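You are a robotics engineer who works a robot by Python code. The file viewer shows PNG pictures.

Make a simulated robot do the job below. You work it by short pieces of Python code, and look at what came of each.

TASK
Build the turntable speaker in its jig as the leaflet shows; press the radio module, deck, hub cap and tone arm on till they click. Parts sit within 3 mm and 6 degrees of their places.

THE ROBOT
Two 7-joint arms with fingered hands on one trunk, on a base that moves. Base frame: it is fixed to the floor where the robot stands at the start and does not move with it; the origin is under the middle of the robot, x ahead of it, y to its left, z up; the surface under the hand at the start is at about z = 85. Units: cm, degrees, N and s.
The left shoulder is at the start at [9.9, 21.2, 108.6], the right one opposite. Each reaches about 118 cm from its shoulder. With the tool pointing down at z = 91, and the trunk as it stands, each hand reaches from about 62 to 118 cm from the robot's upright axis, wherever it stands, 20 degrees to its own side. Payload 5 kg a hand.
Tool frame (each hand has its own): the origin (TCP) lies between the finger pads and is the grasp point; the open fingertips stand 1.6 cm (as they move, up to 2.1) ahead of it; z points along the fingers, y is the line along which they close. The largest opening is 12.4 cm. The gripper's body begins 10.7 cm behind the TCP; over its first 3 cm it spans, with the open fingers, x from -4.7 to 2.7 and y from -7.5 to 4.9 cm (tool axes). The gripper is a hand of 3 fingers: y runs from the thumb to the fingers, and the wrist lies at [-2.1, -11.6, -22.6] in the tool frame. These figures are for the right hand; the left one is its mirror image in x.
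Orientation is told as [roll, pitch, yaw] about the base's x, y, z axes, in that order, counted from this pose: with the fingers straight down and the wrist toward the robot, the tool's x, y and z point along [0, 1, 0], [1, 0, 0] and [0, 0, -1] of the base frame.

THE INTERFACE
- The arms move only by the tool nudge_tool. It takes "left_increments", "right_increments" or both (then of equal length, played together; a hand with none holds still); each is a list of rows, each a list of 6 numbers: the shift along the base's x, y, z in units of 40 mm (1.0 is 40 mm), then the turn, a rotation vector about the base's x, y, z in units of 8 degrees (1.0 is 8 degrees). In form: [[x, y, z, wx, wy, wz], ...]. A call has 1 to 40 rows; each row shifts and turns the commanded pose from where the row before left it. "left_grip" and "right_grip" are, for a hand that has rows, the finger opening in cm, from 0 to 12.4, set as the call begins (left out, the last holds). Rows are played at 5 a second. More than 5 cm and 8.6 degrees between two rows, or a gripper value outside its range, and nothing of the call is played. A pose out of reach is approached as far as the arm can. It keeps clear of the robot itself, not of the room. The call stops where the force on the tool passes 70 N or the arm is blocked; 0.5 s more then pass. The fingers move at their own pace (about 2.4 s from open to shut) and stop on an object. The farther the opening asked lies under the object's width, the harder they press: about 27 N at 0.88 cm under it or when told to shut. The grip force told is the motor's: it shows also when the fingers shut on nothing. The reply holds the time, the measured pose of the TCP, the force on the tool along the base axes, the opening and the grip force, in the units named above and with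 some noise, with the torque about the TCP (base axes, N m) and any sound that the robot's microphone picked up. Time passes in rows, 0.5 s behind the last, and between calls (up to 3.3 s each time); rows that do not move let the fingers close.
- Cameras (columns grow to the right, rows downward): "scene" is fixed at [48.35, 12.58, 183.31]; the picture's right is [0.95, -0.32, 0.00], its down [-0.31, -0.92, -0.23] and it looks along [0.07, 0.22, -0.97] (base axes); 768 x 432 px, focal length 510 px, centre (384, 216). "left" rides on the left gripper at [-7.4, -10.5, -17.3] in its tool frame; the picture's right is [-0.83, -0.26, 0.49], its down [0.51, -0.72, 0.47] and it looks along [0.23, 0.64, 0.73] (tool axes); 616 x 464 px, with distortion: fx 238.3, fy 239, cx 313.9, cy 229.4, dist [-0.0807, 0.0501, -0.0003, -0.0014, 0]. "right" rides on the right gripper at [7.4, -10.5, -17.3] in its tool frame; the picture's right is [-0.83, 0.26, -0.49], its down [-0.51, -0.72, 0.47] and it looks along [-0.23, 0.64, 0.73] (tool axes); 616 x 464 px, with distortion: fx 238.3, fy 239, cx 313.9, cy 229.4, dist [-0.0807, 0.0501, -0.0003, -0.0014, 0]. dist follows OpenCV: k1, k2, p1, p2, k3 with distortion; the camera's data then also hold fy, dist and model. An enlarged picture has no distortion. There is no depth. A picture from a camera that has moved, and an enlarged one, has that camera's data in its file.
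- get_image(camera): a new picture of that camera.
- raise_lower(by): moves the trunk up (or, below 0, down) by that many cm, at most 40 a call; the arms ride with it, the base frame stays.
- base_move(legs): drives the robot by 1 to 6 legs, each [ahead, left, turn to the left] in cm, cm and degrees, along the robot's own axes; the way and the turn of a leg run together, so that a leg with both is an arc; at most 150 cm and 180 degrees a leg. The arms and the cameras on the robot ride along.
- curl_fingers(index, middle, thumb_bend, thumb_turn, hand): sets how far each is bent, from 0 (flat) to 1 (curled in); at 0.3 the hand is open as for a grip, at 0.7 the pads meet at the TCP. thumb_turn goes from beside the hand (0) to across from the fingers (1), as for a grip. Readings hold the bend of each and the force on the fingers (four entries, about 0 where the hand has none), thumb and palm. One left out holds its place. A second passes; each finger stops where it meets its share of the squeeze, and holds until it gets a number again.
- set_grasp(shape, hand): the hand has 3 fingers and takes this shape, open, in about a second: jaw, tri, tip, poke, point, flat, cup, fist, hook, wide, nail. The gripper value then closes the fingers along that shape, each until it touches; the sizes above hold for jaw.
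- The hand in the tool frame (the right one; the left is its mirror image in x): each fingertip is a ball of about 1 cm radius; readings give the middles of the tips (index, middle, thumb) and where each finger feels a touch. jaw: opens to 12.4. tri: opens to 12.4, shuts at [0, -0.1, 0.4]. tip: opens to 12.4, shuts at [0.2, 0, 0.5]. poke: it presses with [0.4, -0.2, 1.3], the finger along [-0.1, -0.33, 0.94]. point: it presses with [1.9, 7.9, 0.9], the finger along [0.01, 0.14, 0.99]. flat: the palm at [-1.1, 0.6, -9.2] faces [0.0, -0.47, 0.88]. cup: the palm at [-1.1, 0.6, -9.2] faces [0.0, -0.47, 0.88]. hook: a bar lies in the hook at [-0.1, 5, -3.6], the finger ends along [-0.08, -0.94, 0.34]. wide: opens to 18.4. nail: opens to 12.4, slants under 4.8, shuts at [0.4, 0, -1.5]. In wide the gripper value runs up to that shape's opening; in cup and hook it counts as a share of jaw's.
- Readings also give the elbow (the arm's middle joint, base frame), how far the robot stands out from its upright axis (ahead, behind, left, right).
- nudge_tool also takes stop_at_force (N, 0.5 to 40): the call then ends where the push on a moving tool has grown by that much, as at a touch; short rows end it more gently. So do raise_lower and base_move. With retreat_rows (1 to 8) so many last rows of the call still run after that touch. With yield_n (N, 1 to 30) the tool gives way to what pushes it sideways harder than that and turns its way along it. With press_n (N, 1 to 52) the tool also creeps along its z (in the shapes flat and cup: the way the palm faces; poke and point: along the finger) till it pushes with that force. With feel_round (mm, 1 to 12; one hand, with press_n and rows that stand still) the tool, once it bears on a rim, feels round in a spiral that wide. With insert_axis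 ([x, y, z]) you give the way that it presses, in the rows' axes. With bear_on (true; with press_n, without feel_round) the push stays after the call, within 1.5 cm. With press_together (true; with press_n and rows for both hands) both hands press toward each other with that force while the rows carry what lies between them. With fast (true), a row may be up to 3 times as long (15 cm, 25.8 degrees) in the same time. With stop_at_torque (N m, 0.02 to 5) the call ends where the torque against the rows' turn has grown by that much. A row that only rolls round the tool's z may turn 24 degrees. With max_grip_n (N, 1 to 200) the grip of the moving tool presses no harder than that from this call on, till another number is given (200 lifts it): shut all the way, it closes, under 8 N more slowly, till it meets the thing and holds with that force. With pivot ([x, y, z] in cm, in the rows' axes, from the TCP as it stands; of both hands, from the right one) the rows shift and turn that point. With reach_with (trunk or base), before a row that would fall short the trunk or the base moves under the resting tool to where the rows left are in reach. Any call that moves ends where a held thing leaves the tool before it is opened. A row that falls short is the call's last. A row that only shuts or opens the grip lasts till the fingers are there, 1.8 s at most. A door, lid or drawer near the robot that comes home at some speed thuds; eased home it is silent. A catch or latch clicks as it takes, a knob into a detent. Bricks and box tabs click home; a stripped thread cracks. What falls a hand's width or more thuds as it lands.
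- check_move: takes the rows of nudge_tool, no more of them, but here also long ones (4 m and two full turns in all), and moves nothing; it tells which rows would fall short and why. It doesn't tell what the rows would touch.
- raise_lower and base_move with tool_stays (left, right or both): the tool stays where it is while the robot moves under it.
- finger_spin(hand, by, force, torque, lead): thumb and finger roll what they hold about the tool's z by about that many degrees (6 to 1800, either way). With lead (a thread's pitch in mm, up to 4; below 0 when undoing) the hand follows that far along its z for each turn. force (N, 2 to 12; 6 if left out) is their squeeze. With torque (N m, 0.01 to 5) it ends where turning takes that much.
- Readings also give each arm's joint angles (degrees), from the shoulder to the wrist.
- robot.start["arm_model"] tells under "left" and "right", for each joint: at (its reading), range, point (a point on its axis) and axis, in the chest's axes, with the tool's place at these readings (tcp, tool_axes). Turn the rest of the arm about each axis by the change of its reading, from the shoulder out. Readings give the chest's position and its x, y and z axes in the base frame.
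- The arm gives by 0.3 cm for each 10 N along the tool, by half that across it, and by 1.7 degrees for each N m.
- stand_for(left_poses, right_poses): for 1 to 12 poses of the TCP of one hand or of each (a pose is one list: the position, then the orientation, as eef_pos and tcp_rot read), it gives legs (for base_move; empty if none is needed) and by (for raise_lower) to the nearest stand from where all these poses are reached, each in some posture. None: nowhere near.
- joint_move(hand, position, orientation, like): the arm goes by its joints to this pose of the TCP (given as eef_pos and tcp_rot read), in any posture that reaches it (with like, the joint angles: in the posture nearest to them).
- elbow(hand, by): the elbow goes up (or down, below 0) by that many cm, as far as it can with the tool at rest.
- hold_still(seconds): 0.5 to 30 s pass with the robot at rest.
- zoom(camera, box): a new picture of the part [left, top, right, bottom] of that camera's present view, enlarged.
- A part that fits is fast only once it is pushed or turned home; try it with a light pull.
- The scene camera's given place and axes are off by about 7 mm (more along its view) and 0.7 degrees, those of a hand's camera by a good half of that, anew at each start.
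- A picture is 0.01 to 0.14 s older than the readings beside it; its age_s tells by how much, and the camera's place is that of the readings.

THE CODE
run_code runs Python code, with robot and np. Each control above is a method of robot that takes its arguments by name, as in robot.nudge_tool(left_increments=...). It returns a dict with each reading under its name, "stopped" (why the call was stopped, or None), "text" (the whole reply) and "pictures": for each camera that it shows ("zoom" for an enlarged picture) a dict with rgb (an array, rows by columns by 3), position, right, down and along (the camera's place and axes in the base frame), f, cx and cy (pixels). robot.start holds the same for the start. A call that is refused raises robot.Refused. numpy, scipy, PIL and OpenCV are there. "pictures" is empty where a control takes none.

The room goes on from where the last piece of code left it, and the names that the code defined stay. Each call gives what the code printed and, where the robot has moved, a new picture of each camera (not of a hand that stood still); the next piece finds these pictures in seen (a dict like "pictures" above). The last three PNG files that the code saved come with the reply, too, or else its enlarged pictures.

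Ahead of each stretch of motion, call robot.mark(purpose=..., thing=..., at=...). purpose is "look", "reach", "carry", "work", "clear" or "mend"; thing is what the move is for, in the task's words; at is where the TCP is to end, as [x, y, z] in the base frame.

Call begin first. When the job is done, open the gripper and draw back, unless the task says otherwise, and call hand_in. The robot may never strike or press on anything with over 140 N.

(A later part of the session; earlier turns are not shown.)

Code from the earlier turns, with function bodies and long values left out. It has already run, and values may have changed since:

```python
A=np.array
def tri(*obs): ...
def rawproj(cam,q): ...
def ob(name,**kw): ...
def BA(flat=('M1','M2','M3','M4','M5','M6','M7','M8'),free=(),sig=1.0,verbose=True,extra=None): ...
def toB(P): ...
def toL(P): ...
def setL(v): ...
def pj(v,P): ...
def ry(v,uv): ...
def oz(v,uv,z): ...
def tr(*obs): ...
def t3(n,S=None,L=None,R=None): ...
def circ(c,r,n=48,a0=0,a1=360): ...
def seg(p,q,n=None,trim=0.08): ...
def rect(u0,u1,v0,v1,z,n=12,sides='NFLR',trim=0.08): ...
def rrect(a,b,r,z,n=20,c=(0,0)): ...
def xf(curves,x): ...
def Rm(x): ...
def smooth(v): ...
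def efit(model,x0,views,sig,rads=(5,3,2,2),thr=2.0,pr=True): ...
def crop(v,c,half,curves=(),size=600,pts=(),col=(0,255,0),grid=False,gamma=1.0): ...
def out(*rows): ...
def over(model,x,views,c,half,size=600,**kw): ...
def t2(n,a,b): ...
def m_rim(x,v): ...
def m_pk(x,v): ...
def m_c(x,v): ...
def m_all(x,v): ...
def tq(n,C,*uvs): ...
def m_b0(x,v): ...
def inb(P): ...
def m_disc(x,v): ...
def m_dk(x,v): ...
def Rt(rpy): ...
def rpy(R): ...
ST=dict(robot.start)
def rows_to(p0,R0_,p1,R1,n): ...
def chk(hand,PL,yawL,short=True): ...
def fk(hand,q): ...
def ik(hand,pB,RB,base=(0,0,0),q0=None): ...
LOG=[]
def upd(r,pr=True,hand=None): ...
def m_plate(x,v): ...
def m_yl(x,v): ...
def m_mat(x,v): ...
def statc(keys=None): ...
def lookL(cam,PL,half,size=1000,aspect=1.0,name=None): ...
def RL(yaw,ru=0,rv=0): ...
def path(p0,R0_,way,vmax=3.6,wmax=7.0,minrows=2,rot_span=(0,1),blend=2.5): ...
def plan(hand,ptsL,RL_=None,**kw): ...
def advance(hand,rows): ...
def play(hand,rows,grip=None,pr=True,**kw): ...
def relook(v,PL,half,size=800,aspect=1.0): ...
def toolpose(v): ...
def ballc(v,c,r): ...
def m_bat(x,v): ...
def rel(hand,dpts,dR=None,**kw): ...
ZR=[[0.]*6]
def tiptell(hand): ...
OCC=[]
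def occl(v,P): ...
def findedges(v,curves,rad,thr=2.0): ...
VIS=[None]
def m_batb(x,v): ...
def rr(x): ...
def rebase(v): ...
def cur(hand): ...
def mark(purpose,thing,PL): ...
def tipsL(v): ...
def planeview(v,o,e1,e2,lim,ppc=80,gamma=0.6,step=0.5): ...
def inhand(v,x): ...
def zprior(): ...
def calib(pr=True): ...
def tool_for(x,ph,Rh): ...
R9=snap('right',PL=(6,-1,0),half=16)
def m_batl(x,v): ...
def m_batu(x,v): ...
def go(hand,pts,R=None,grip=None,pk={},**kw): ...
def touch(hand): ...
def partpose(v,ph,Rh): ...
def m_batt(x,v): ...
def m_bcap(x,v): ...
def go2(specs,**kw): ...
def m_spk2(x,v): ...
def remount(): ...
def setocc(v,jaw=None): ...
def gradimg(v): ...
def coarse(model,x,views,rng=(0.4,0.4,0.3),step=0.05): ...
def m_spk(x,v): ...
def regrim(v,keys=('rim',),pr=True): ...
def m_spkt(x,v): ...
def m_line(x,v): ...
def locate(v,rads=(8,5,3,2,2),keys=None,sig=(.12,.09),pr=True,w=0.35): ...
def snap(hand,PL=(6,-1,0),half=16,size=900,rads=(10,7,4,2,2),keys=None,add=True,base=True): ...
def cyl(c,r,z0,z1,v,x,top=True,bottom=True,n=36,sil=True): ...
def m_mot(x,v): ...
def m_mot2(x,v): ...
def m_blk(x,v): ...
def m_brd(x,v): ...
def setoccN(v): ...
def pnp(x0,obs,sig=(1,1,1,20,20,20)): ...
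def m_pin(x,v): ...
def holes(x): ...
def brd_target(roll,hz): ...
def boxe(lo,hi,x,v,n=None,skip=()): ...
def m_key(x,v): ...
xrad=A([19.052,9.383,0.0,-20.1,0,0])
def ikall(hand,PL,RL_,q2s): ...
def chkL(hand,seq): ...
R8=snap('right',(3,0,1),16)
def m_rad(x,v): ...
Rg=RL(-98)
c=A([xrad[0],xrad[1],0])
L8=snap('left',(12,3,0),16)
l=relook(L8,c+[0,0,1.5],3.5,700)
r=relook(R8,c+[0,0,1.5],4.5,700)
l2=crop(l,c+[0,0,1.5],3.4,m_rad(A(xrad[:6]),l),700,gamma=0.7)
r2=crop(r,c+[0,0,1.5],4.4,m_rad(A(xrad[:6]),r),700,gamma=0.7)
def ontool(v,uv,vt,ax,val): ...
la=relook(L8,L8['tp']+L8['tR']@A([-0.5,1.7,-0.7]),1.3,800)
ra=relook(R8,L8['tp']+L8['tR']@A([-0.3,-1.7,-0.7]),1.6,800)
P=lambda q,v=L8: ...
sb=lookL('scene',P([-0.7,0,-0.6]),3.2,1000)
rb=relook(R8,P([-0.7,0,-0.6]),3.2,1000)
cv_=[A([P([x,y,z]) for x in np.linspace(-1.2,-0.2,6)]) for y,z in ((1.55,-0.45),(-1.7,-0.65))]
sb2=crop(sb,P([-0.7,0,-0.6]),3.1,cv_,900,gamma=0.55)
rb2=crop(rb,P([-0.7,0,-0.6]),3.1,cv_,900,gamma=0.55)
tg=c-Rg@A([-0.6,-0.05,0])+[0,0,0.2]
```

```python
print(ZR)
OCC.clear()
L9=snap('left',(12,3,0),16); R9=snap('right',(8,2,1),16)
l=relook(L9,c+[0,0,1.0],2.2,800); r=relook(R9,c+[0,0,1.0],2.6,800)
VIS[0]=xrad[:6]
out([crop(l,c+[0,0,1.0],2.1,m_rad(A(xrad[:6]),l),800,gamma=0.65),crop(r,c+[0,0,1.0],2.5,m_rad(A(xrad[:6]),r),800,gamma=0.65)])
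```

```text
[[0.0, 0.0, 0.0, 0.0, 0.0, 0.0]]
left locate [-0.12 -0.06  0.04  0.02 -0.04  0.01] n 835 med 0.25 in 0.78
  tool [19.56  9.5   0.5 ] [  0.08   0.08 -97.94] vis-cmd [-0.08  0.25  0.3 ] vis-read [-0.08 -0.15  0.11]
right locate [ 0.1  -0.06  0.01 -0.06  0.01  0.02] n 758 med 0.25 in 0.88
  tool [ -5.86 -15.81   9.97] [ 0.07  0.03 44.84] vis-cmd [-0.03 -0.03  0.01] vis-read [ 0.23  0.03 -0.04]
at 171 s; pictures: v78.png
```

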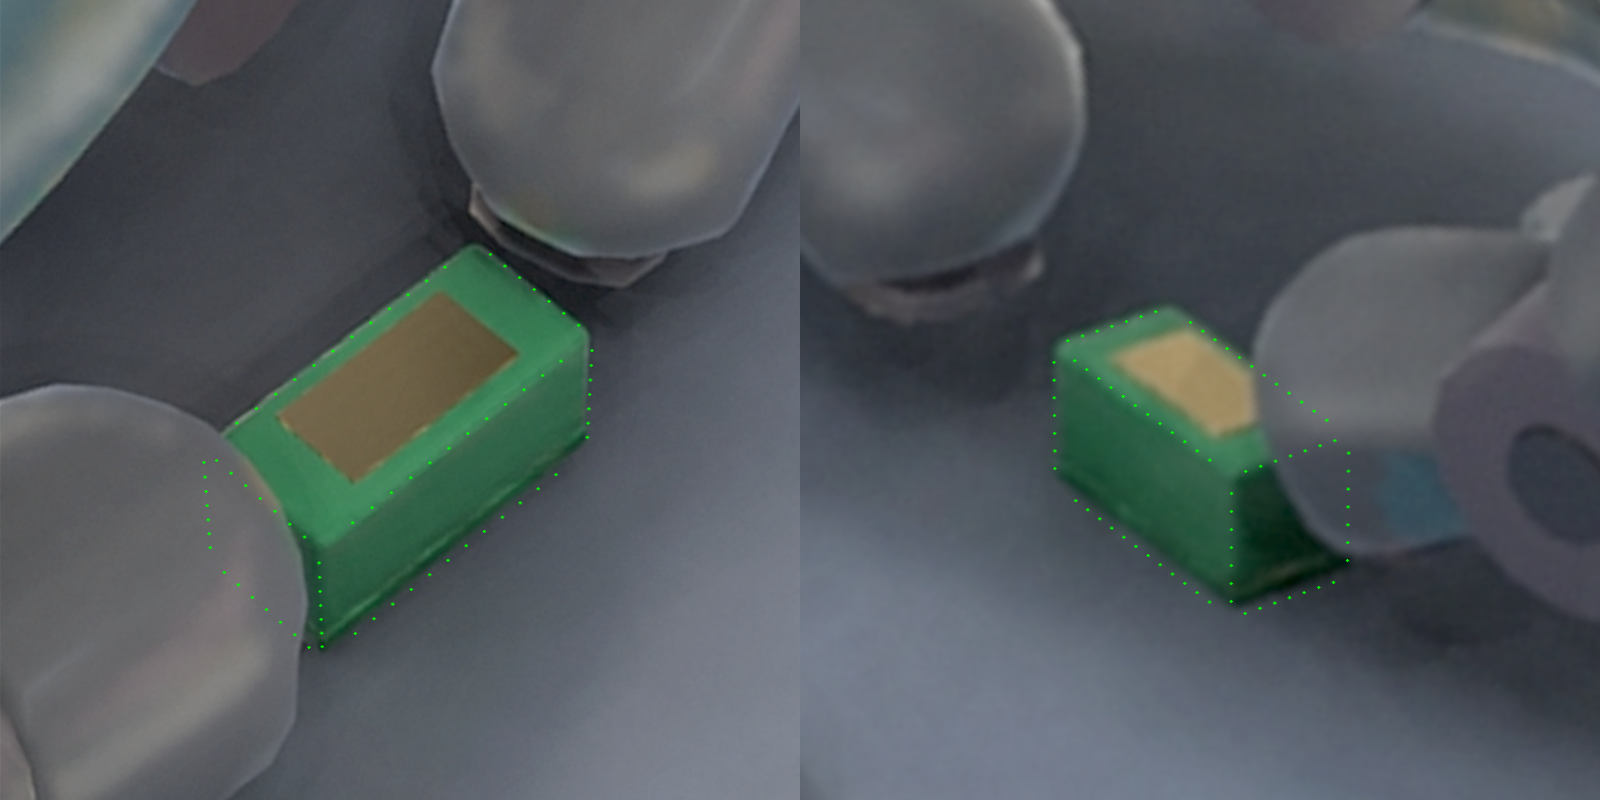

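```python
print(ST['left_joint angles'],ST['left_elbow'],ST['chest position'])
print(LOG[-1].keys())
for yw in (-98,-95,-92):
    Rg=RL(yw); tg=c-Rg@A([-0.62,-0.05,0])+[0,0,0.2]
    print(yw,robot.check_move(left_increments=plan('left',[tg],Rg,minrows=3))['text'])
```

```text
[-52.3, 146.6, 86.3, 62.1, 127.7, -75.5, -73.5] [29.11, 66.18, 109.6] [-4.15, 13.51, 109.85]
dict_keys(['stopped', 'text', 't', 'left_eef_pos', 'left_tcp_rot', 'left_wrist_force', 'left_ft_torque', 'left_width', 'left_grasp_force', 'left_shape', 'left_bend', 'left_finger forces', 'left_fingertips', 'left_joint angles', 'left_elbow', 'left hand out of reach, approached as far as the arm can', 'right_eef_pos', 'right_tcp_rot', 'right_wrist_force', 'right_ft_torque', 'right_width', 'right_grasp_force', 'right_shape', 'right_bend', 'right_finger forces', 'right_fingertips', 'right_joint angles', 'right_elbow', "left joints allow a turn about the tool's z of", 'trunk travel left (down, up)', 'robot x, y, heading', 'stands out', 'chest position', 'chest axes'])
-98 every row is in reach
left fingertips at the last pose, as now bent (base frame): [[71.3, 42.8, 86.6], [72.9, 45.5, 90.9], [71.1, 47.3, 86.8]]
-95 every row is in reach
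left fingertips at the last pose, as now bent (base frame): [[71.4, 42.8, 86.6], [72.9, 45.6, 90.9], [71.0, 47.3, 86.8]]
-92 every row is in reach
left fingertips at the last pose, as now bent (base frame): [[71.6, 42.8, 86.6], [72.8, 45.7, 90.9], [70.9, 47.3, 86.8]]
at 171 s; pictures: scene
```

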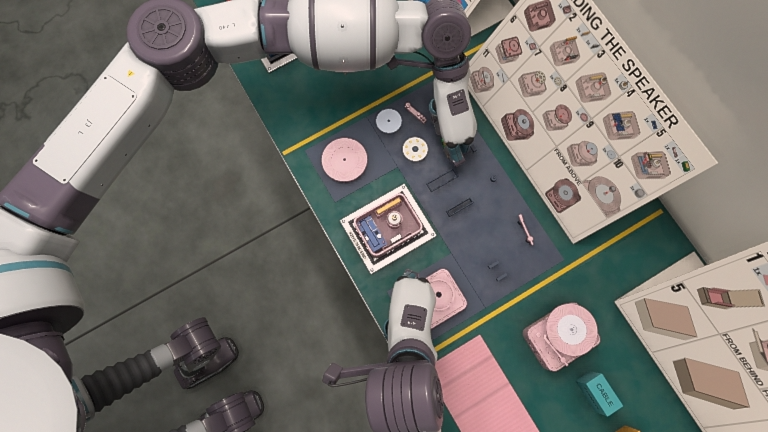

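```python
Rg=RL(-96); tg=c-Rg@A([-0.62,-0.05,0])+[0,0,0.2]
mark('reach','radio module',tg)
r_=go('left',[tg],Rg,pk=dict(vmax=0.7,minrows=4))
print(ST['left_joint angles'],[k for k in r_ if 'reach' in k])
OCC.clear()
L9=snap('left',(12,3,0),16); R9=snap('right',(8,2,1),16)
l=relook(L9,c+[0,0,1.0],2.2,800); r=relook(R9,c+[0,0,1.0],2.6,800)
VIS[0]=xrad[:6]
out([crop(l,c+[0,0,1.0],2.1,m_rad(A(xrad[:6]),l),800,gamma=0.65),crop(r,c+[0,0,1.0],2.5,m_rad(A(xrad[:6]),r),800,gamma=0.65)])
```

```text
left L [19.72  9.47  0.1 ] rot [-0.2, -0.3, -83.1] F [-0.1, 0.3, -0.3] w 2.29 g 0.0 ff [0.1, 0.1, 0.0, 0.0, 0.1, 0.0] tips [[-0.5, 2.18, -1.44], [1.23, -0.37, -5.68], [-0.3, -2.25, -1.62]]
{'t': 171.6}
[-52.5, 146.4, 86.1, 62.4, 127.7, -74.2, -72.0] []
left locate [-0.18 -0.23  0.1   0.02  0.    0.03] n 822 med 0.26 in 0.79
  tool [19.68  9.31  0.21] [ -0.15  -0.33 -96.09] vis-cmd [0.02 0.04 0.01] vis-read [-0.04 -0.16  0.11]
right locate [ 0.1  -0.07 -0.01 -0.03  0.01  0.02] n 760 med 0.27 in 0.89
  tool [ -5.86 -15.79   9.96] [ 0.09  0.01 44.84] vis-cmd [ 0.    0.01 -0.01] vis-read [ 0.23  0.03 -0.05]
at 172 s; pictures: scene, left, v79.png
```

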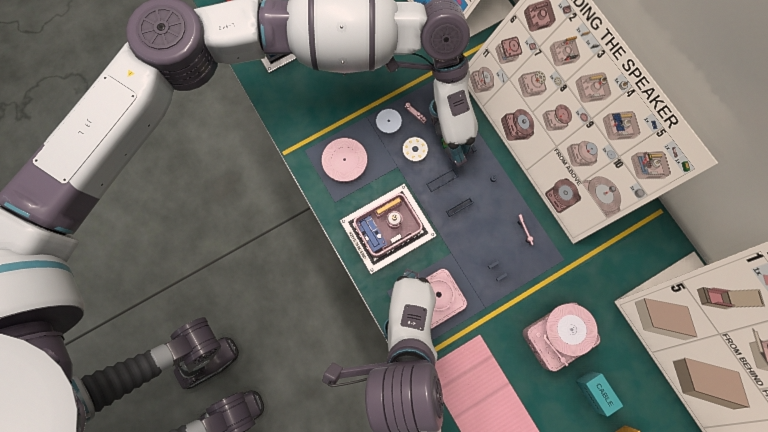

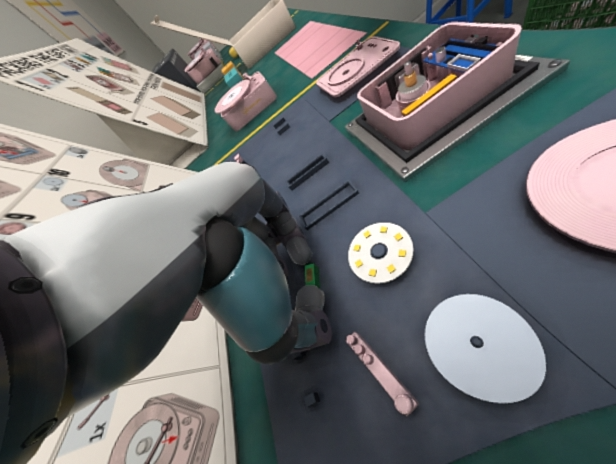

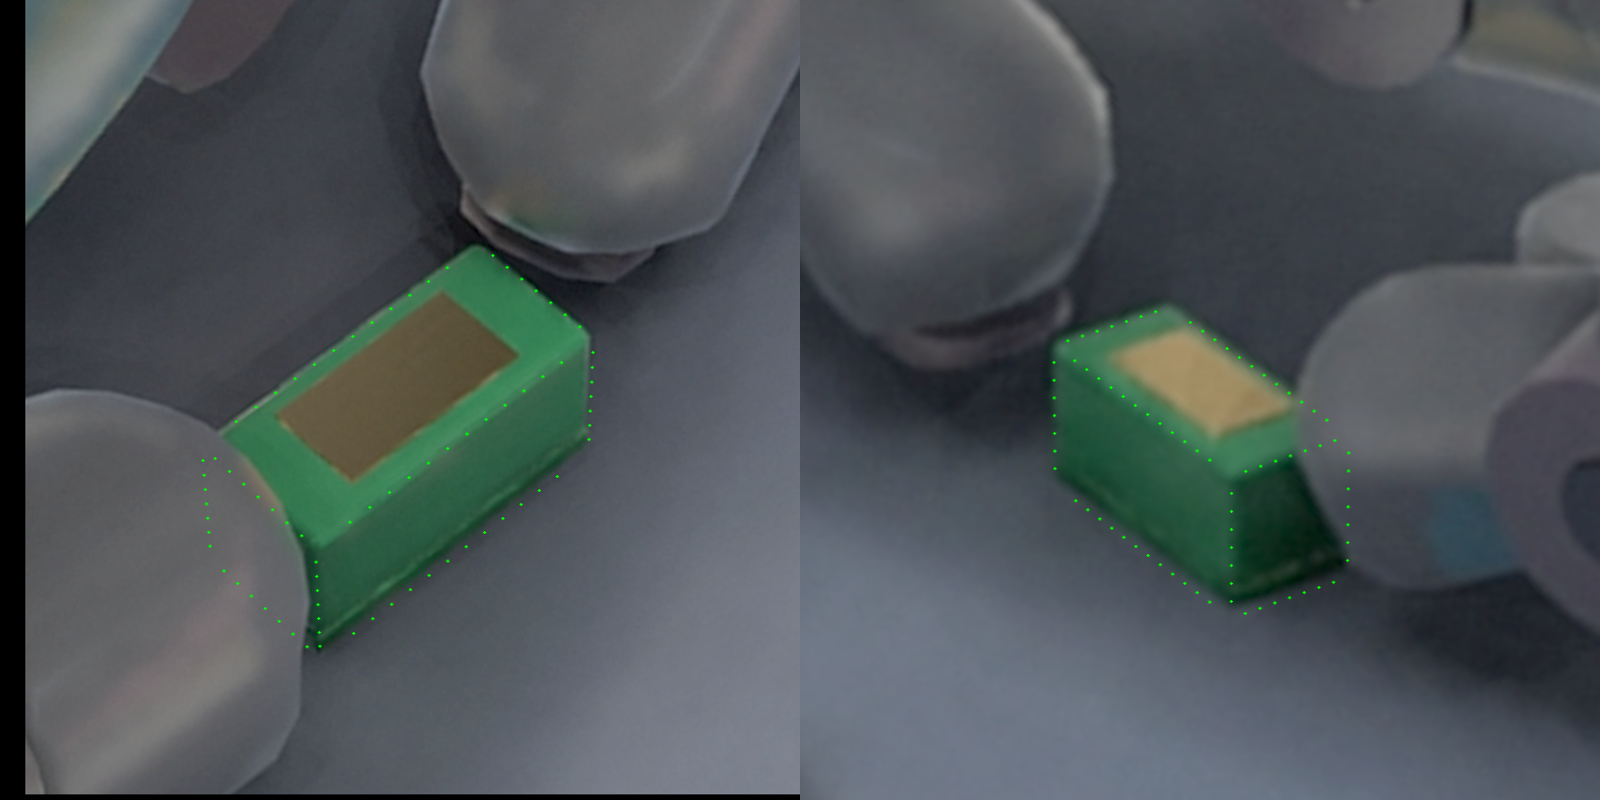

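```python
play('left',ZR*6,grip=0,max_grip_n=5); touch('left')
OCC.clear()
L10=snap('left',(12,3,0),16); R10=snap('right',(8,2,1),16)
l=relook(L10,c+[0,0,1.0],2.2,800); r=relook(R10,c+[0,0,1.0],2.6,800)
VIS[0]=xrad[:6]
out([crop(l,c+[0,0,1.0],2.1,m_rad(A(xrad[:6]),l),800,gamma=0.65),crop(r,c+[0,0,1.0],2.5,m_rad(A(xrad[:6]),r),800,gamma=0.65)])
```

```text
left L [19.77  9.43  0.19] rot [-0.1, -0.3, -83.1] F [0.8, 0.1, 1.9] w 1.3 g 3.3 ff [2.5, 0.0, 0.0, 0.0, 2.9, 0.0] tips [[-0.41, 1.5, -1.47], [1.16, -0.49, -6.51], [-0.32, -1.96, -1.7]]
{'t': 173.8}
touch [[-0.34, 0.78, -0.65], None, [-0.48, -1.29, -0.68]]
left locate [-0.08 -0.07  0.08  0.05  0.03  0.08] n 826 med 0.27 in 0.78
  tool [19.7   9.31  0.27] [ -0.11  -0.31 -96.07] vis-cmd [0.02 0.   0.07] vis-read [-0.07 -0.12  0.08]
right locate [ 0.1  -0.06  0.   -0.06  0.01  0.03] n 757 med 0.25 in 0.9
  tool [ -5.86 -15.81   9.97] [ 0.07  0.02 44.84] vis-cmd [-0.   -0.01  0.01] vis-read [ 0.23  0.03 -0.04]
at 174 s; pictures: scene, left, v80.png
```

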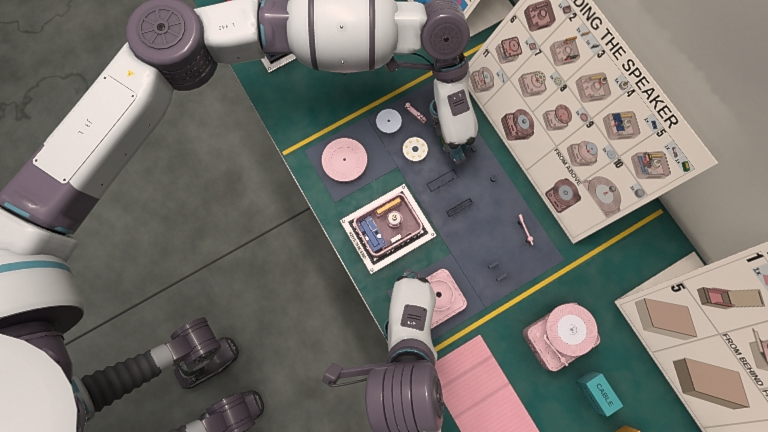

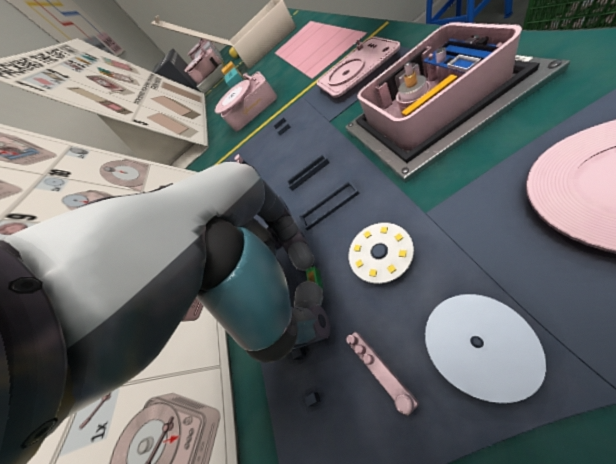

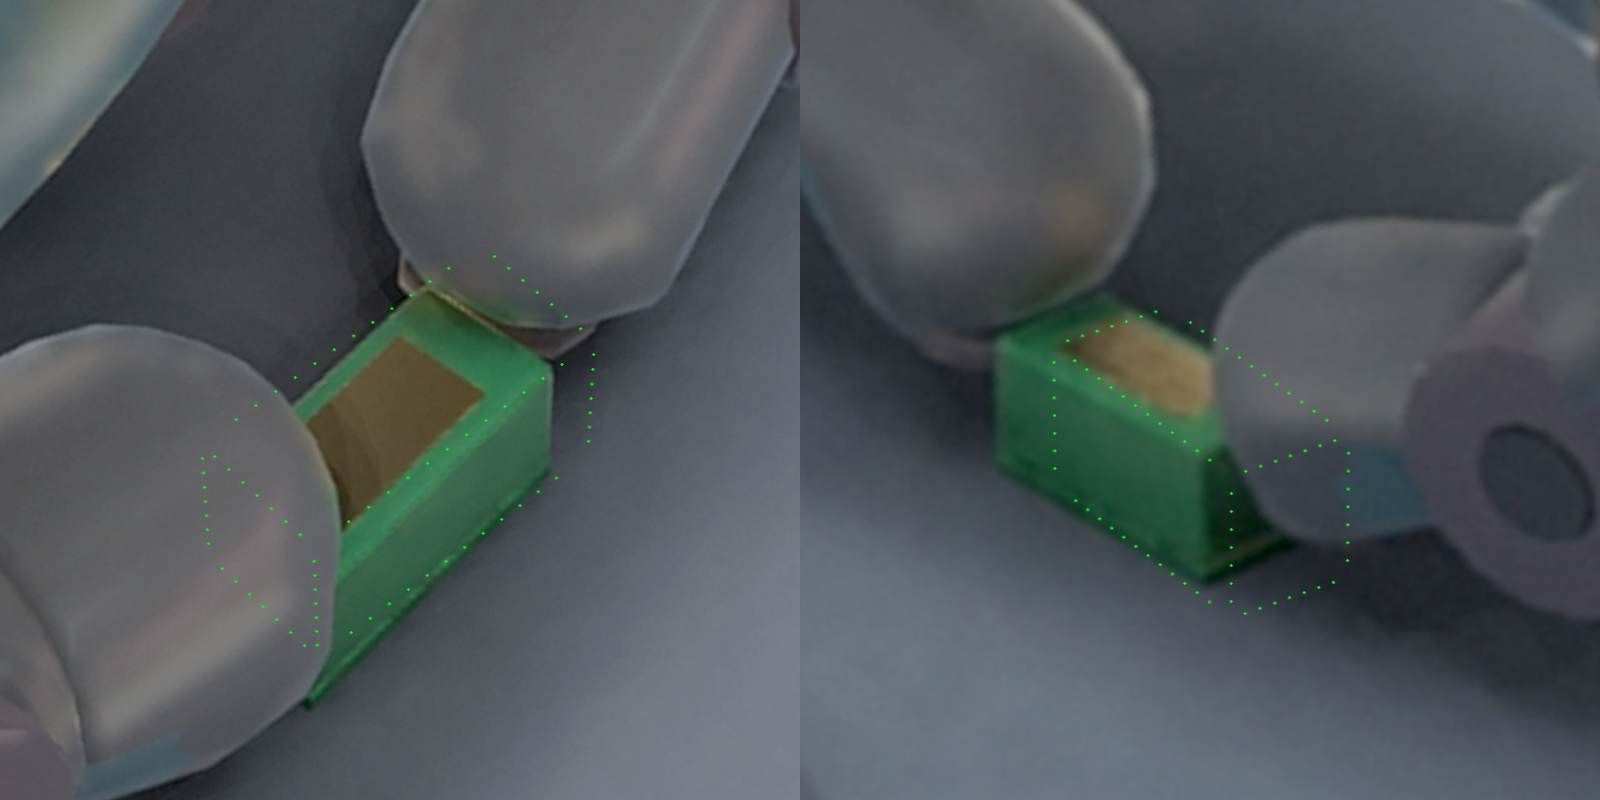

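```python
mark('carry','radio module',[-2.1,1.3,3.6])
play('left',rel('left',[[0,0,1.2]],vmax=0.6,minrows=3)); touch('left')
OCC.clear()
L11=snap('left',(12,3,0),16); R11=snap('right',(8,2,1),16)
cc=c+[0,0.25,1.9]
l=relook(L11,cc,2.2,800); r=relook(R11,cc,2.6,800)
x=A([19.12,9.62,1.15,-13,0,0]); VIS[0]=x; setoccN(L11)
x=coarse(m_rad,x,[l,r],(0.3,0.3,0.3)); VIS[0]=x
x=efit(m_rad,x,[l,r],[0.2,0.2,0.2,6,6,6],rads=(14,9,6,4)); VIS[0]=x
out([crop(l,cc,2.1,m_rad(x,l),800,gamma=0.65),crop(r,cc,2.5,m_rad(x,r),800,gamma=0.65)])
```

```text
left L [19.8   9.46  1.31] rot [-0.1, -0.3, -83.0] F [-1.0, 0.2, 0.5] w 1.27 g 3.5 ff [1.9, 0.1, 0.0, 0.0, 2.0, 0.0] tips [[-0.41, 1.5, -1.47], [1.16, -0.49, -6.51], [-0.37, -1.84, -1.58]]
{'t': 174.9}
touch [[-0.23, 0.78, -0.72], None, [-0.52, -1.18, -0.72]]
left locate [-0.22 -0.17  0.1   0.09 -0.03  0.06] n 831 med 0.27 in 0.8
  tool [19.78  9.28  1.31] [ -0.13  -0.34 -96.07] vis-cmd [ 0.08 -0.03 -0.16] vis-read [-0.02 -0.18 -0.  ]
right locate [ 0.09 -0.06  0.01 -0.06  0.01  0.03] n 764 med 0.26 in 0.89
  tool [ -5.85 -15.81   9.96] [ 0.07  0.04 44.84] vis-cmd [ 0.02 -0.   -0.01] vis-read [ 0.23  0.02 -0.03]
[ 19.121   9.715   1.047 -11.796  -1.784  -0.123] | n [42, 41] of [78, 78] med 0.99 sd [0.003 0.005 0.004 0.156 0.333 0.204]
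at 175 s; pictures: scene, left, v81.png
```

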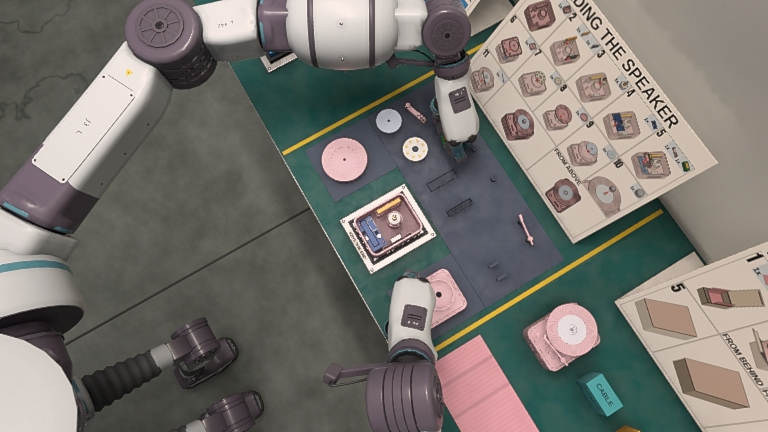

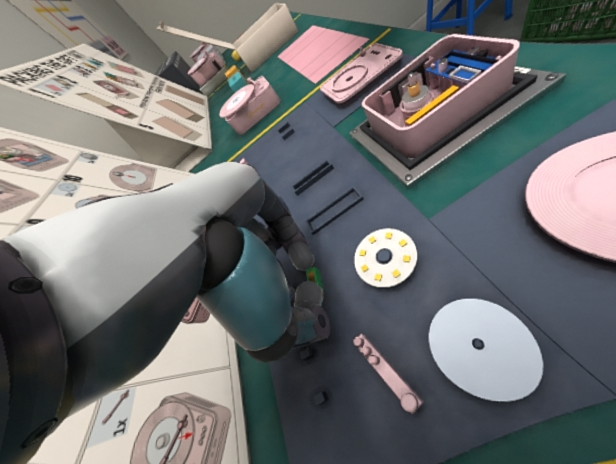

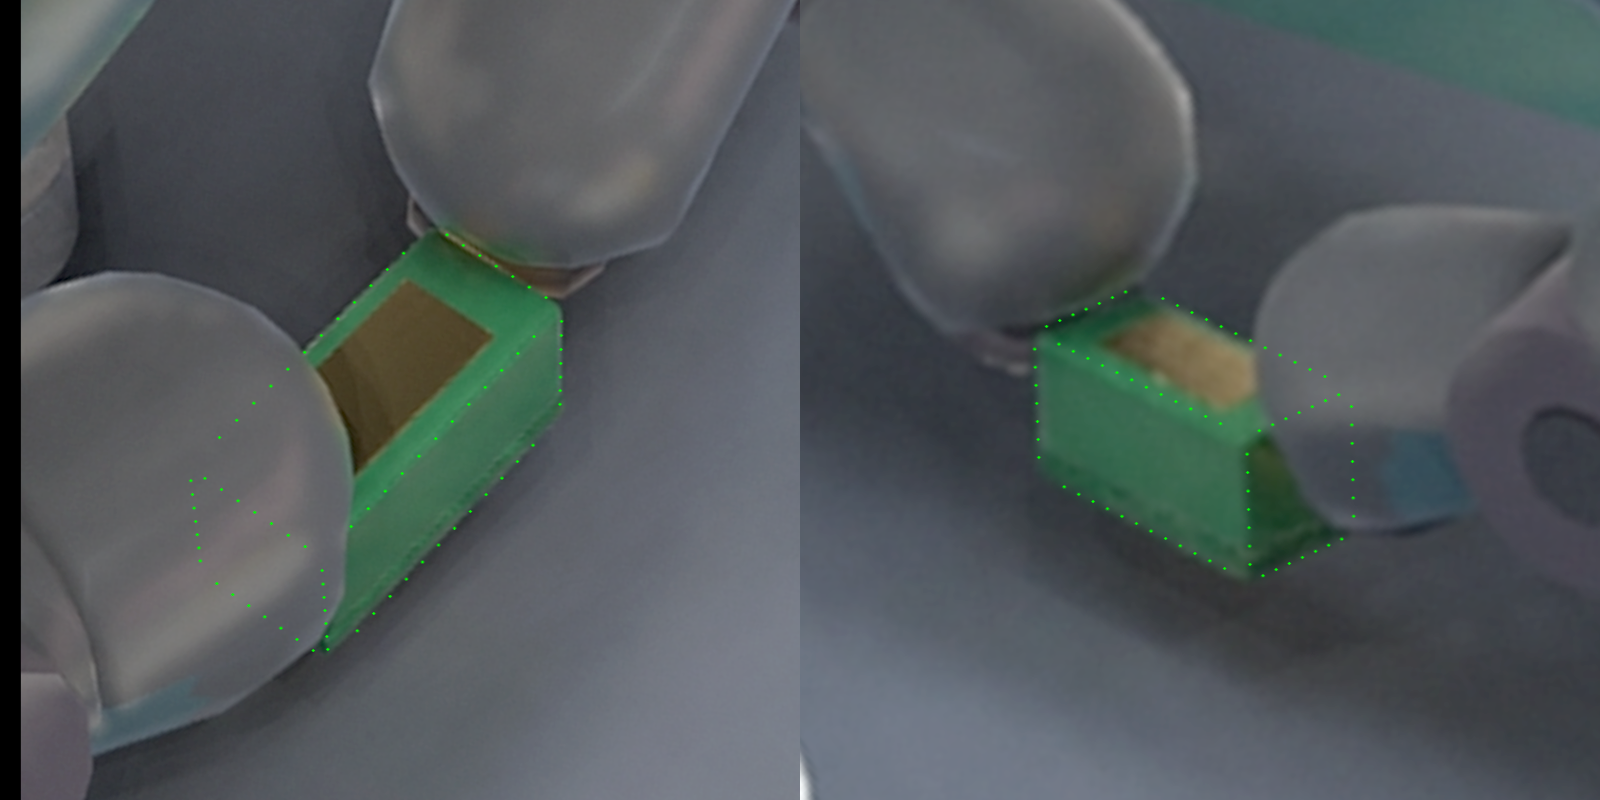

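```python
xr1=x.copy(); ph,Rh=inhand(L11,xr1); print(ph)
OCC.clear()
sc0=A([-2.65,1.54,3.5])
vs=[lookL('scene',sc0,2.2,800),relook(R11,sc0,2.2,800),relook(L11,sc0,2.2,800)]
def m_sock(x,v):
    o=[]
    for a,b in ((x[4],x[5]),(x[4]-x[6],x[5]-x[6])):
        for p,q in (((-a,-b),(-a,b)),((a,-b),(a,b)),((-a,-b),(a,-b)),((-a,b),(a,b))):
            o.append(seg([*p,0],[*q,0],12,0.15))
    return xf(o,x[:4])
xs=efit(m_sock,[-2.65,1.54,3.5,0.2,0.61,1.17,0.1],vs,[0.1,0.1,0.1,2,0.05,0.05,0.03],rads=(8,6,4,3))
out([crop(v,sc0,1.8,m_sock(xs,v),640,gamma=0.8) for v in vs])
```

```text
[-0.701 -0.365  0.264]
[-2.644  1.554  3.516 -0.018  0.621  1.17   0.07 ] | n [85, 91, 96] of [96, 96, 96] med 0.79 sd [0.001 0.001 0.001 0.095 0.001 0.002 0.002]
at 175 s; pictures: v82.png
```

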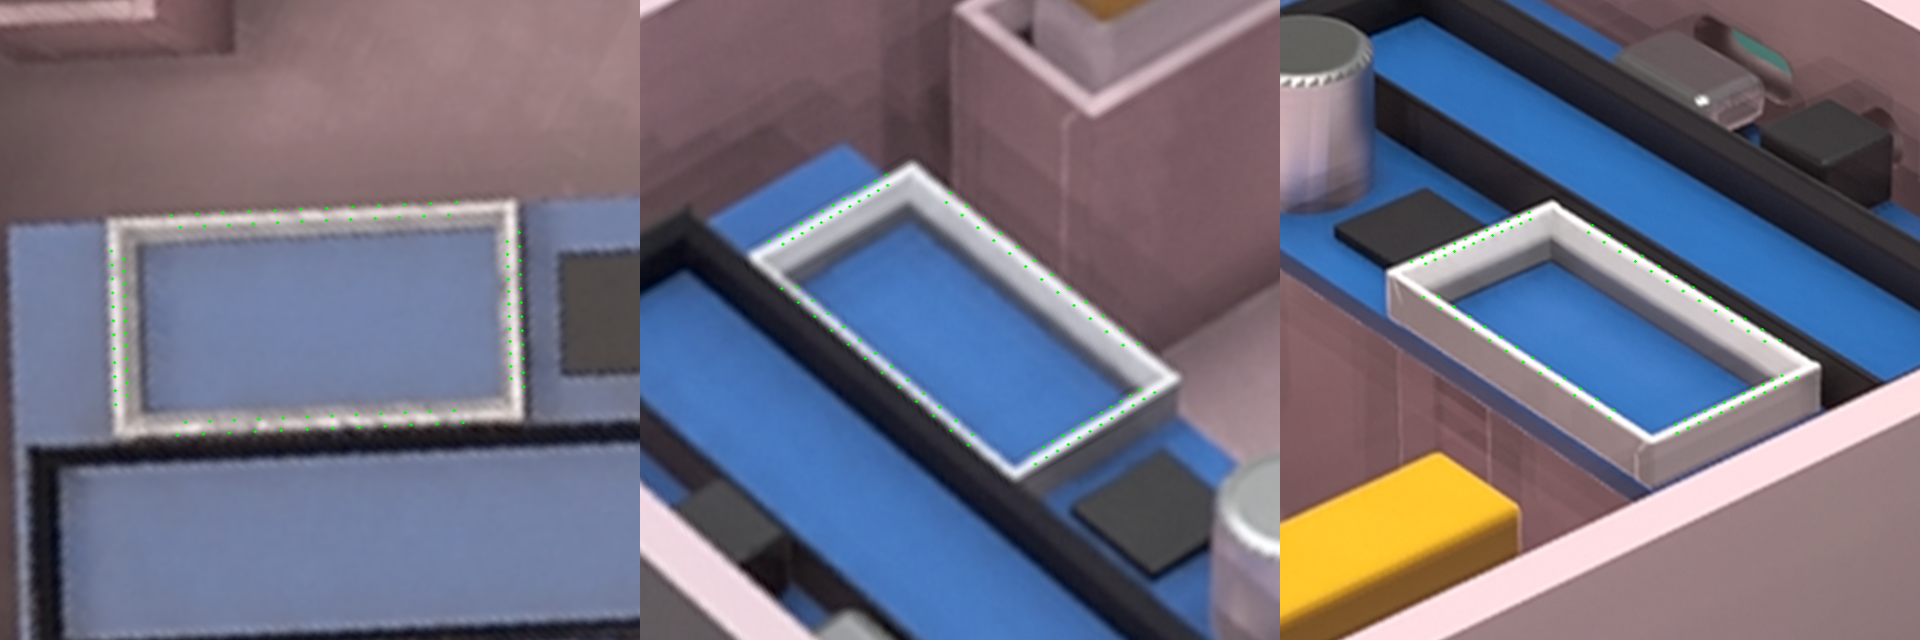

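```python
xt=A([xs[0],xs[1],3.9,0.0,0,0])
tg,Rg=tool_for(xt,ph,Rh); print(tg,rpy(Rg))
p0=cur('left')[0]
mark('carry','radio module',tg-[0,0,0.6])
r_=go('left',[p0+[-2,0,5.0],[5.5,5.5,8.3],tg+[0.3,0.3,3.8],tg],Rg,pk=dict(vmax=2.0,minrows=12,rot_span=(0.05,0.8),blend=3))
touch('left'); print([k for k in r_ if 'reach' in k])
OCC.clear()
L12=snap('left',(2,1,1),14); R12=snap('right',(3,0,1),16)
cc=A([-2.65,1.54,4.1])
l=relook(L12,cc,2.4,800); r=relook(R12,cc,2.4,800)
x=partpose(L12,ph,Rh); print(x); VIS[0]=x; setoccN(L12)
x=efit(m_rad,x,[l,r],[0.2,0.2,0.2,6,6,6],rads=(14,9,6,4)); VIS[0]=x
out([crop(l,cc,2.3,m_rad(x,l)+m_sock(xs,l),900,gamma=0.75),crop(r,cc,2.3,m_rad(x,r)+m_sock(xs,l),900,gamma=0.75)])
```

```text
[-1.908  1.254  4.149] [ -0.439   1.421 -84.275]
left L [-1.93  1.36  4.27] rot [-0.7, 1.8, -71.1] F [-0.1, 0.2, 0.3] w 1.2 g 4.9 ff [4.8, 0.0, 0.0, 0.0, 4.8, 0.1] tips [[-0.55, 1.44, -1.42], [1.27, -0.45, -6.75], [-0.27, -1.87, -1.71]]
{'t': 179.2}
touch [[-0.32, 0.83, -0.65], None, [-0.2, -1.23, -0.65]]
[]
left locate [-0.07 -0.12  0.07  0.06  0.01 -0.02] n 489 med 0.21 in 0.85
  tool [-1.74  1.3   4.23] [ -0.6    1.74 -84.06] vis-cmd [0.16 0.05 0.08] vis-read [ 0.19 -0.06 -0.03]
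right locate [ 0.12 -0.07  0.   -0.03  0.03  0.05] n 621 med 0.36 in 0.86
  tool [ -5.83 -15.8    9.95] [ 0.11  0.03 44.87] vis-cmd [ 0.01  0.01 -0.01] vis-read [ 0.24  0.03 -0.05]
[-2.482  1.602  3.987  0.217  0.297  0.192]
[-2.495  1.591  3.96  -0.706  2.565 -0.204] | n [44, 46] of [78, 78] med 0.76 sd [0.002 0.004 0.004 0.125 0.372 0.165]
at 179 s; pictures: scene, left, v83.png
```

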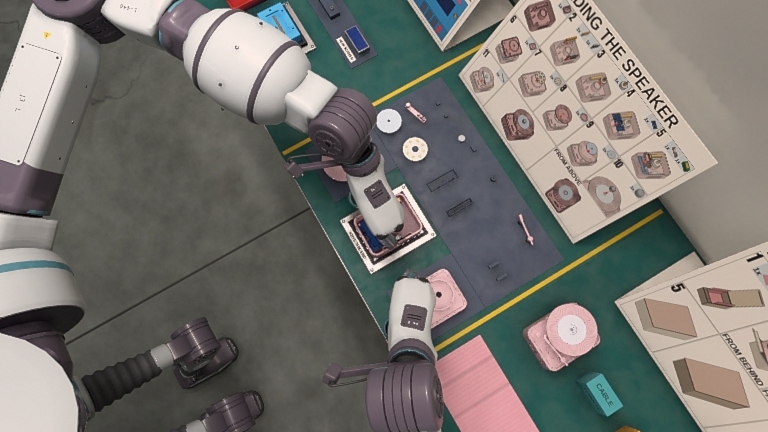

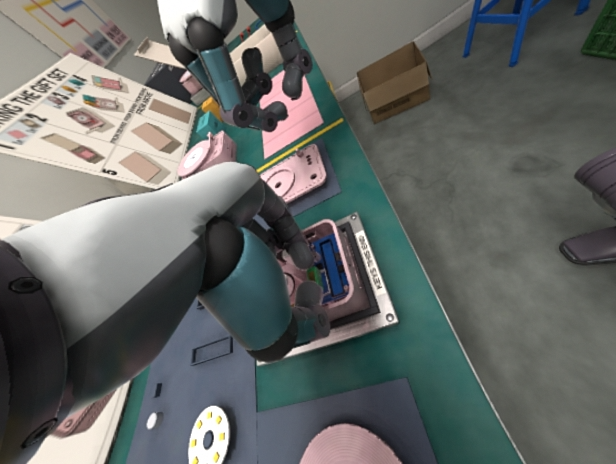

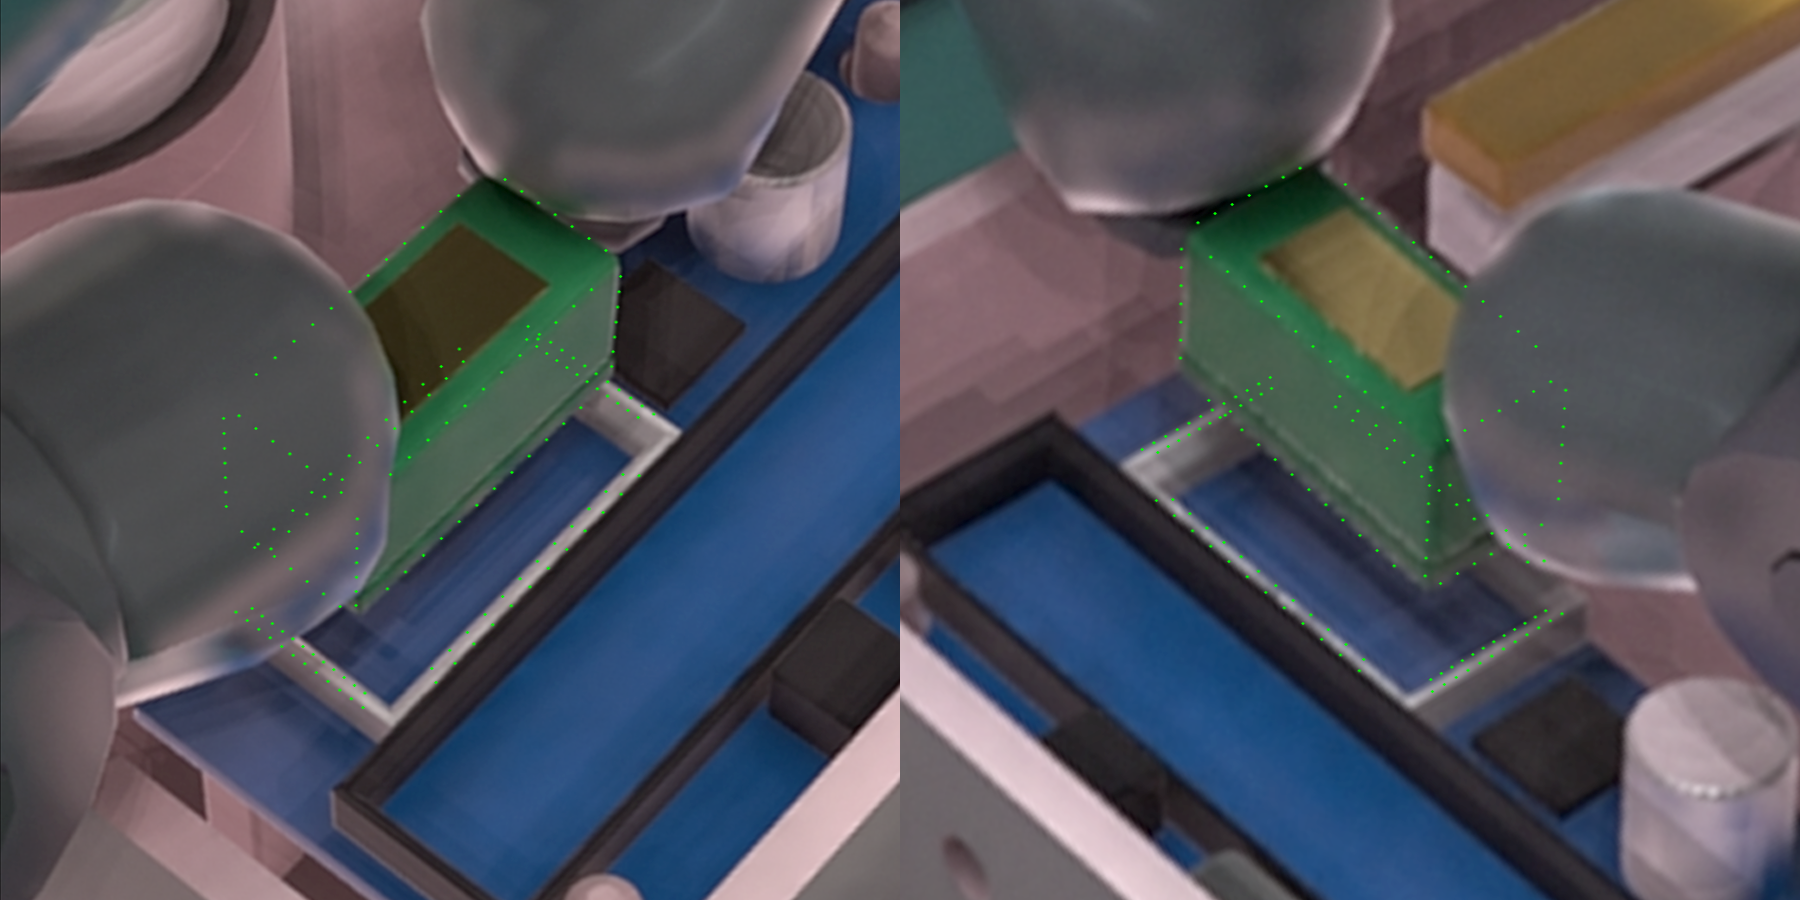

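```python
x2=x.copy(); x2[4]=2.0
ph,Rh=inhand(L12,x2)
xt=A([xs[0]-0.005,xs[1],3.62,0.0,0,0])
tg,Rg=tool_for(xt,ph,Rh); print(tg,rpy(Rg))
go('left',[tg],Rg,pk=dict(vmax=0.3,minrows=3)); touch('left')
OCC.clear()
L13=snap('left',(2,1,1),14); R13=snap('right',(3,0,1),16)
cc=A([-2.65,1.54,3.9])
l=relook(L13,cc,2.2,800); r=relook(R13,cc,2.2,800)
x=partpose(L13,ph,Rh); print(x); VIS[0]=x; setoccN(L13)
x=efit(m_rad,x,[l,r],[0.2,0.2,0.2,6,6,6],rads=(10,6,4)); VIS[0]=x
out([crop(l,cc,2.1,m_rad(x,l)+m_sock(xs,l),900,gamma=0.75),crop(r,cc,2.1,m_rad(x,r)+m_sock(xs,l),900,gamma=0.75)])
```

```text
[-1.894  1.286  3.9  ] [ -1.009  -0.232 -83.361]
left L [-2.14  1.4   3.82] rot [-0.9, -0.5, -70.4] F [0.5, -0.3, 0.5] w 1.2 g 5.1 ff [4.8, 0.1, 0.0, 0.0, 4.7, 0.0] tips [[-0.55, 1.44, -1.42], [1.27, -0.45, -6.75], [-0.27, -1.87, -1.71]]
{'t': 180.2}
touch [[-0.2, 0.84, -0.56], None, [-0.17, -1.17, -0.54]]
left locate [-0.07 -0.01  0.06  0.08 -0.01  0.05] n 504 med 0.21 in 0.83
  tool [-1.99  1.29  3.88] [ -0.95  -0.38 -83.49] vis-cmd [-0.1  -0.   -0.02] vis-read [ 0.15 -0.12  0.05]
right locate [ 0.11 -0.08 -0.01 -0.03  0.01  0.05] n 619 med 0.37 in 0.85
  tool [ -5.84 -15.82   9.95] [ 0.11  0.01 44.87] vis-cmd [-0.01 -0.02 -0.01] vis-read [ 0.23  0.02 -0.05]
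[-2.746  1.554  3.594 -0.128 -0.138 -0.076]
[-2.746  1.55   3.571  0.507  0.522 -0.404] | n [44, 44] of [78, 78] med 0.92 sd [0.003 0.004 0.004 0.135 0.271 0.167]
at 180 s; pictures: scene, left, v84.png
```

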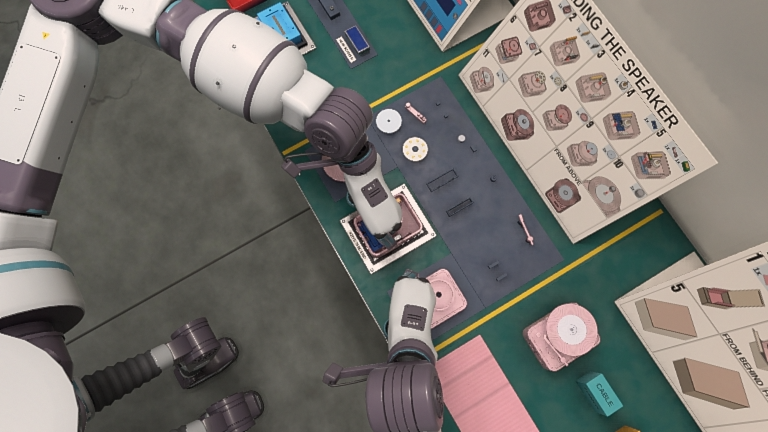

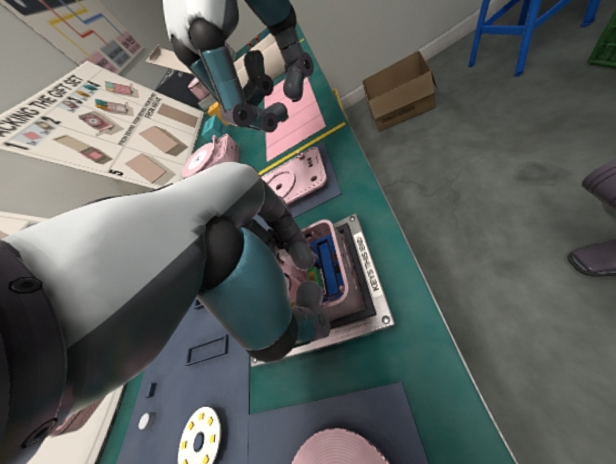

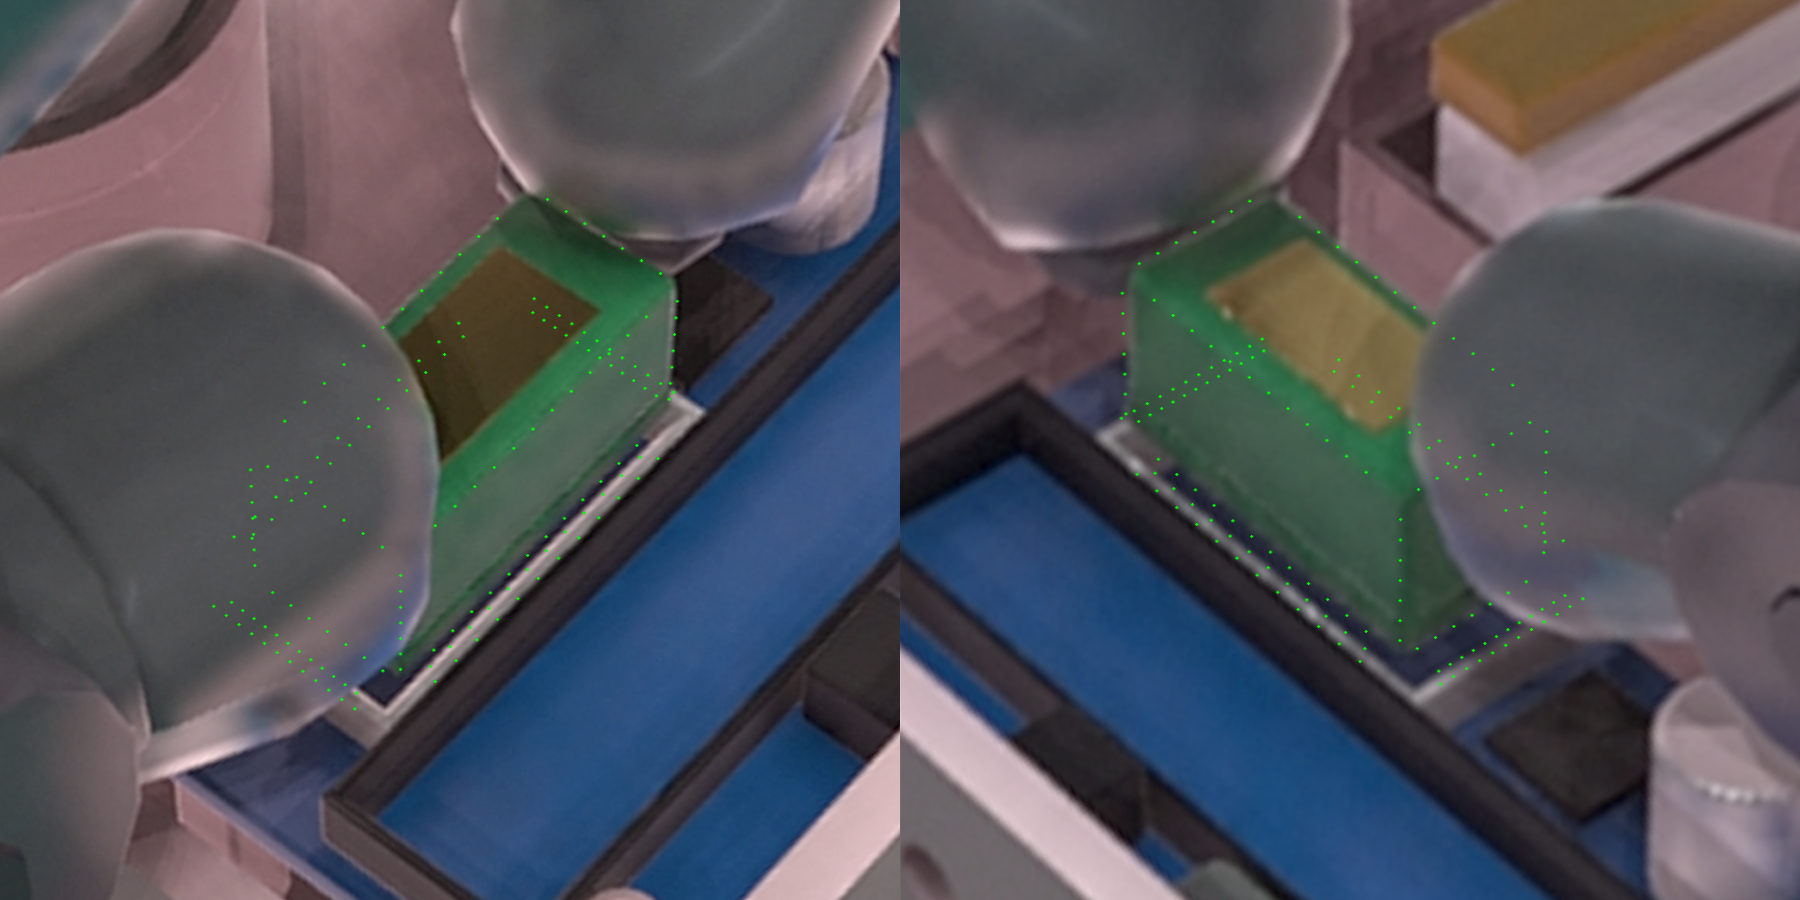

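```python
ph,Rh=inhand(L13,x)
play('left',rel('left',[[0.085,0,0],[0.085,0,-0.4]],vmax=0.12,minrows=4,blend=0.03),stop_at_force=3); touch('left')
OCC.clear()
L14=snap('left',(2,1,1),14); R14=snap('right',(3,0,1),16)
l=relook(L14,cc,2.2,800); r=relook(R14,cc,2.2,800)
x=partpose(L14,ph,Rh); print(x); VIS[0]=x; setoccN(L14)
def m_radt(x,v): return boxe([-0.44,-0.99,0.35],[0.44,0.99,1.07],x,v,n=(7,12,7),skip=((2,0),))
x=efit(m_radt,x,[l,r],[0.2,0.2,0.2,6,6,6],rads=(10,6,4)); VIS[0]=x
out([crop(l,cc,2.1,m_radt(x,l),900,gamma=0.75),crop(r,cc,2.1,m_radt(x,r),900,gamma=0.75)])
```

```text
left L [-2.02  1.32  3.51] rot [-0.9, -0.3, -70.5] F [0.1, -0.5, 2.8] w 1.21 g 5.2 ff [5.1, 0.1, 0.0, 0.0, 7.6, 0.0] tips [[-0.55, 1.44, -1.42], [1.27, -0.45, -6.75], [-0.27, -1.87, -1.71]]
{'t': 181.8}
touch [[-0.31, 0.95, -0.63], None, [-0.25, -1.65, -0.73]]
left locate [-0.12 -0.07  0.07  0.06  0.05  0.09] n 514 med 0.23 in 0.81
  tool [-1.94  1.27  3.55] [ -0.98  -0.34 -83.54] vis-cmd [-0.03 -0.02  0.07] vis-read [ 0.08 -0.05  0.04]
right locate [ 0.11 -0.09  0.01 -0.03  0.03  0.04] n 590 med 0.34 in 0.86
  tool [ -5.86 -15.82   9.97] [ 0.11  0.01 44.86] vis-cmd [-0.02  0.    0.02] vis-read [ 0.23  0.02 -0.04]
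[-2.695  1.535  3.244  0.452  0.557 -0.369]
[-2.731  1.542  3.257  0.695  1.449  2.058] | n [30, 25] of [59, 59] med 0.43 sd [0.005 0.004 0.004 0.143 0.329 0.275]
at 182 s; pictures: scene, left, v85.png
```

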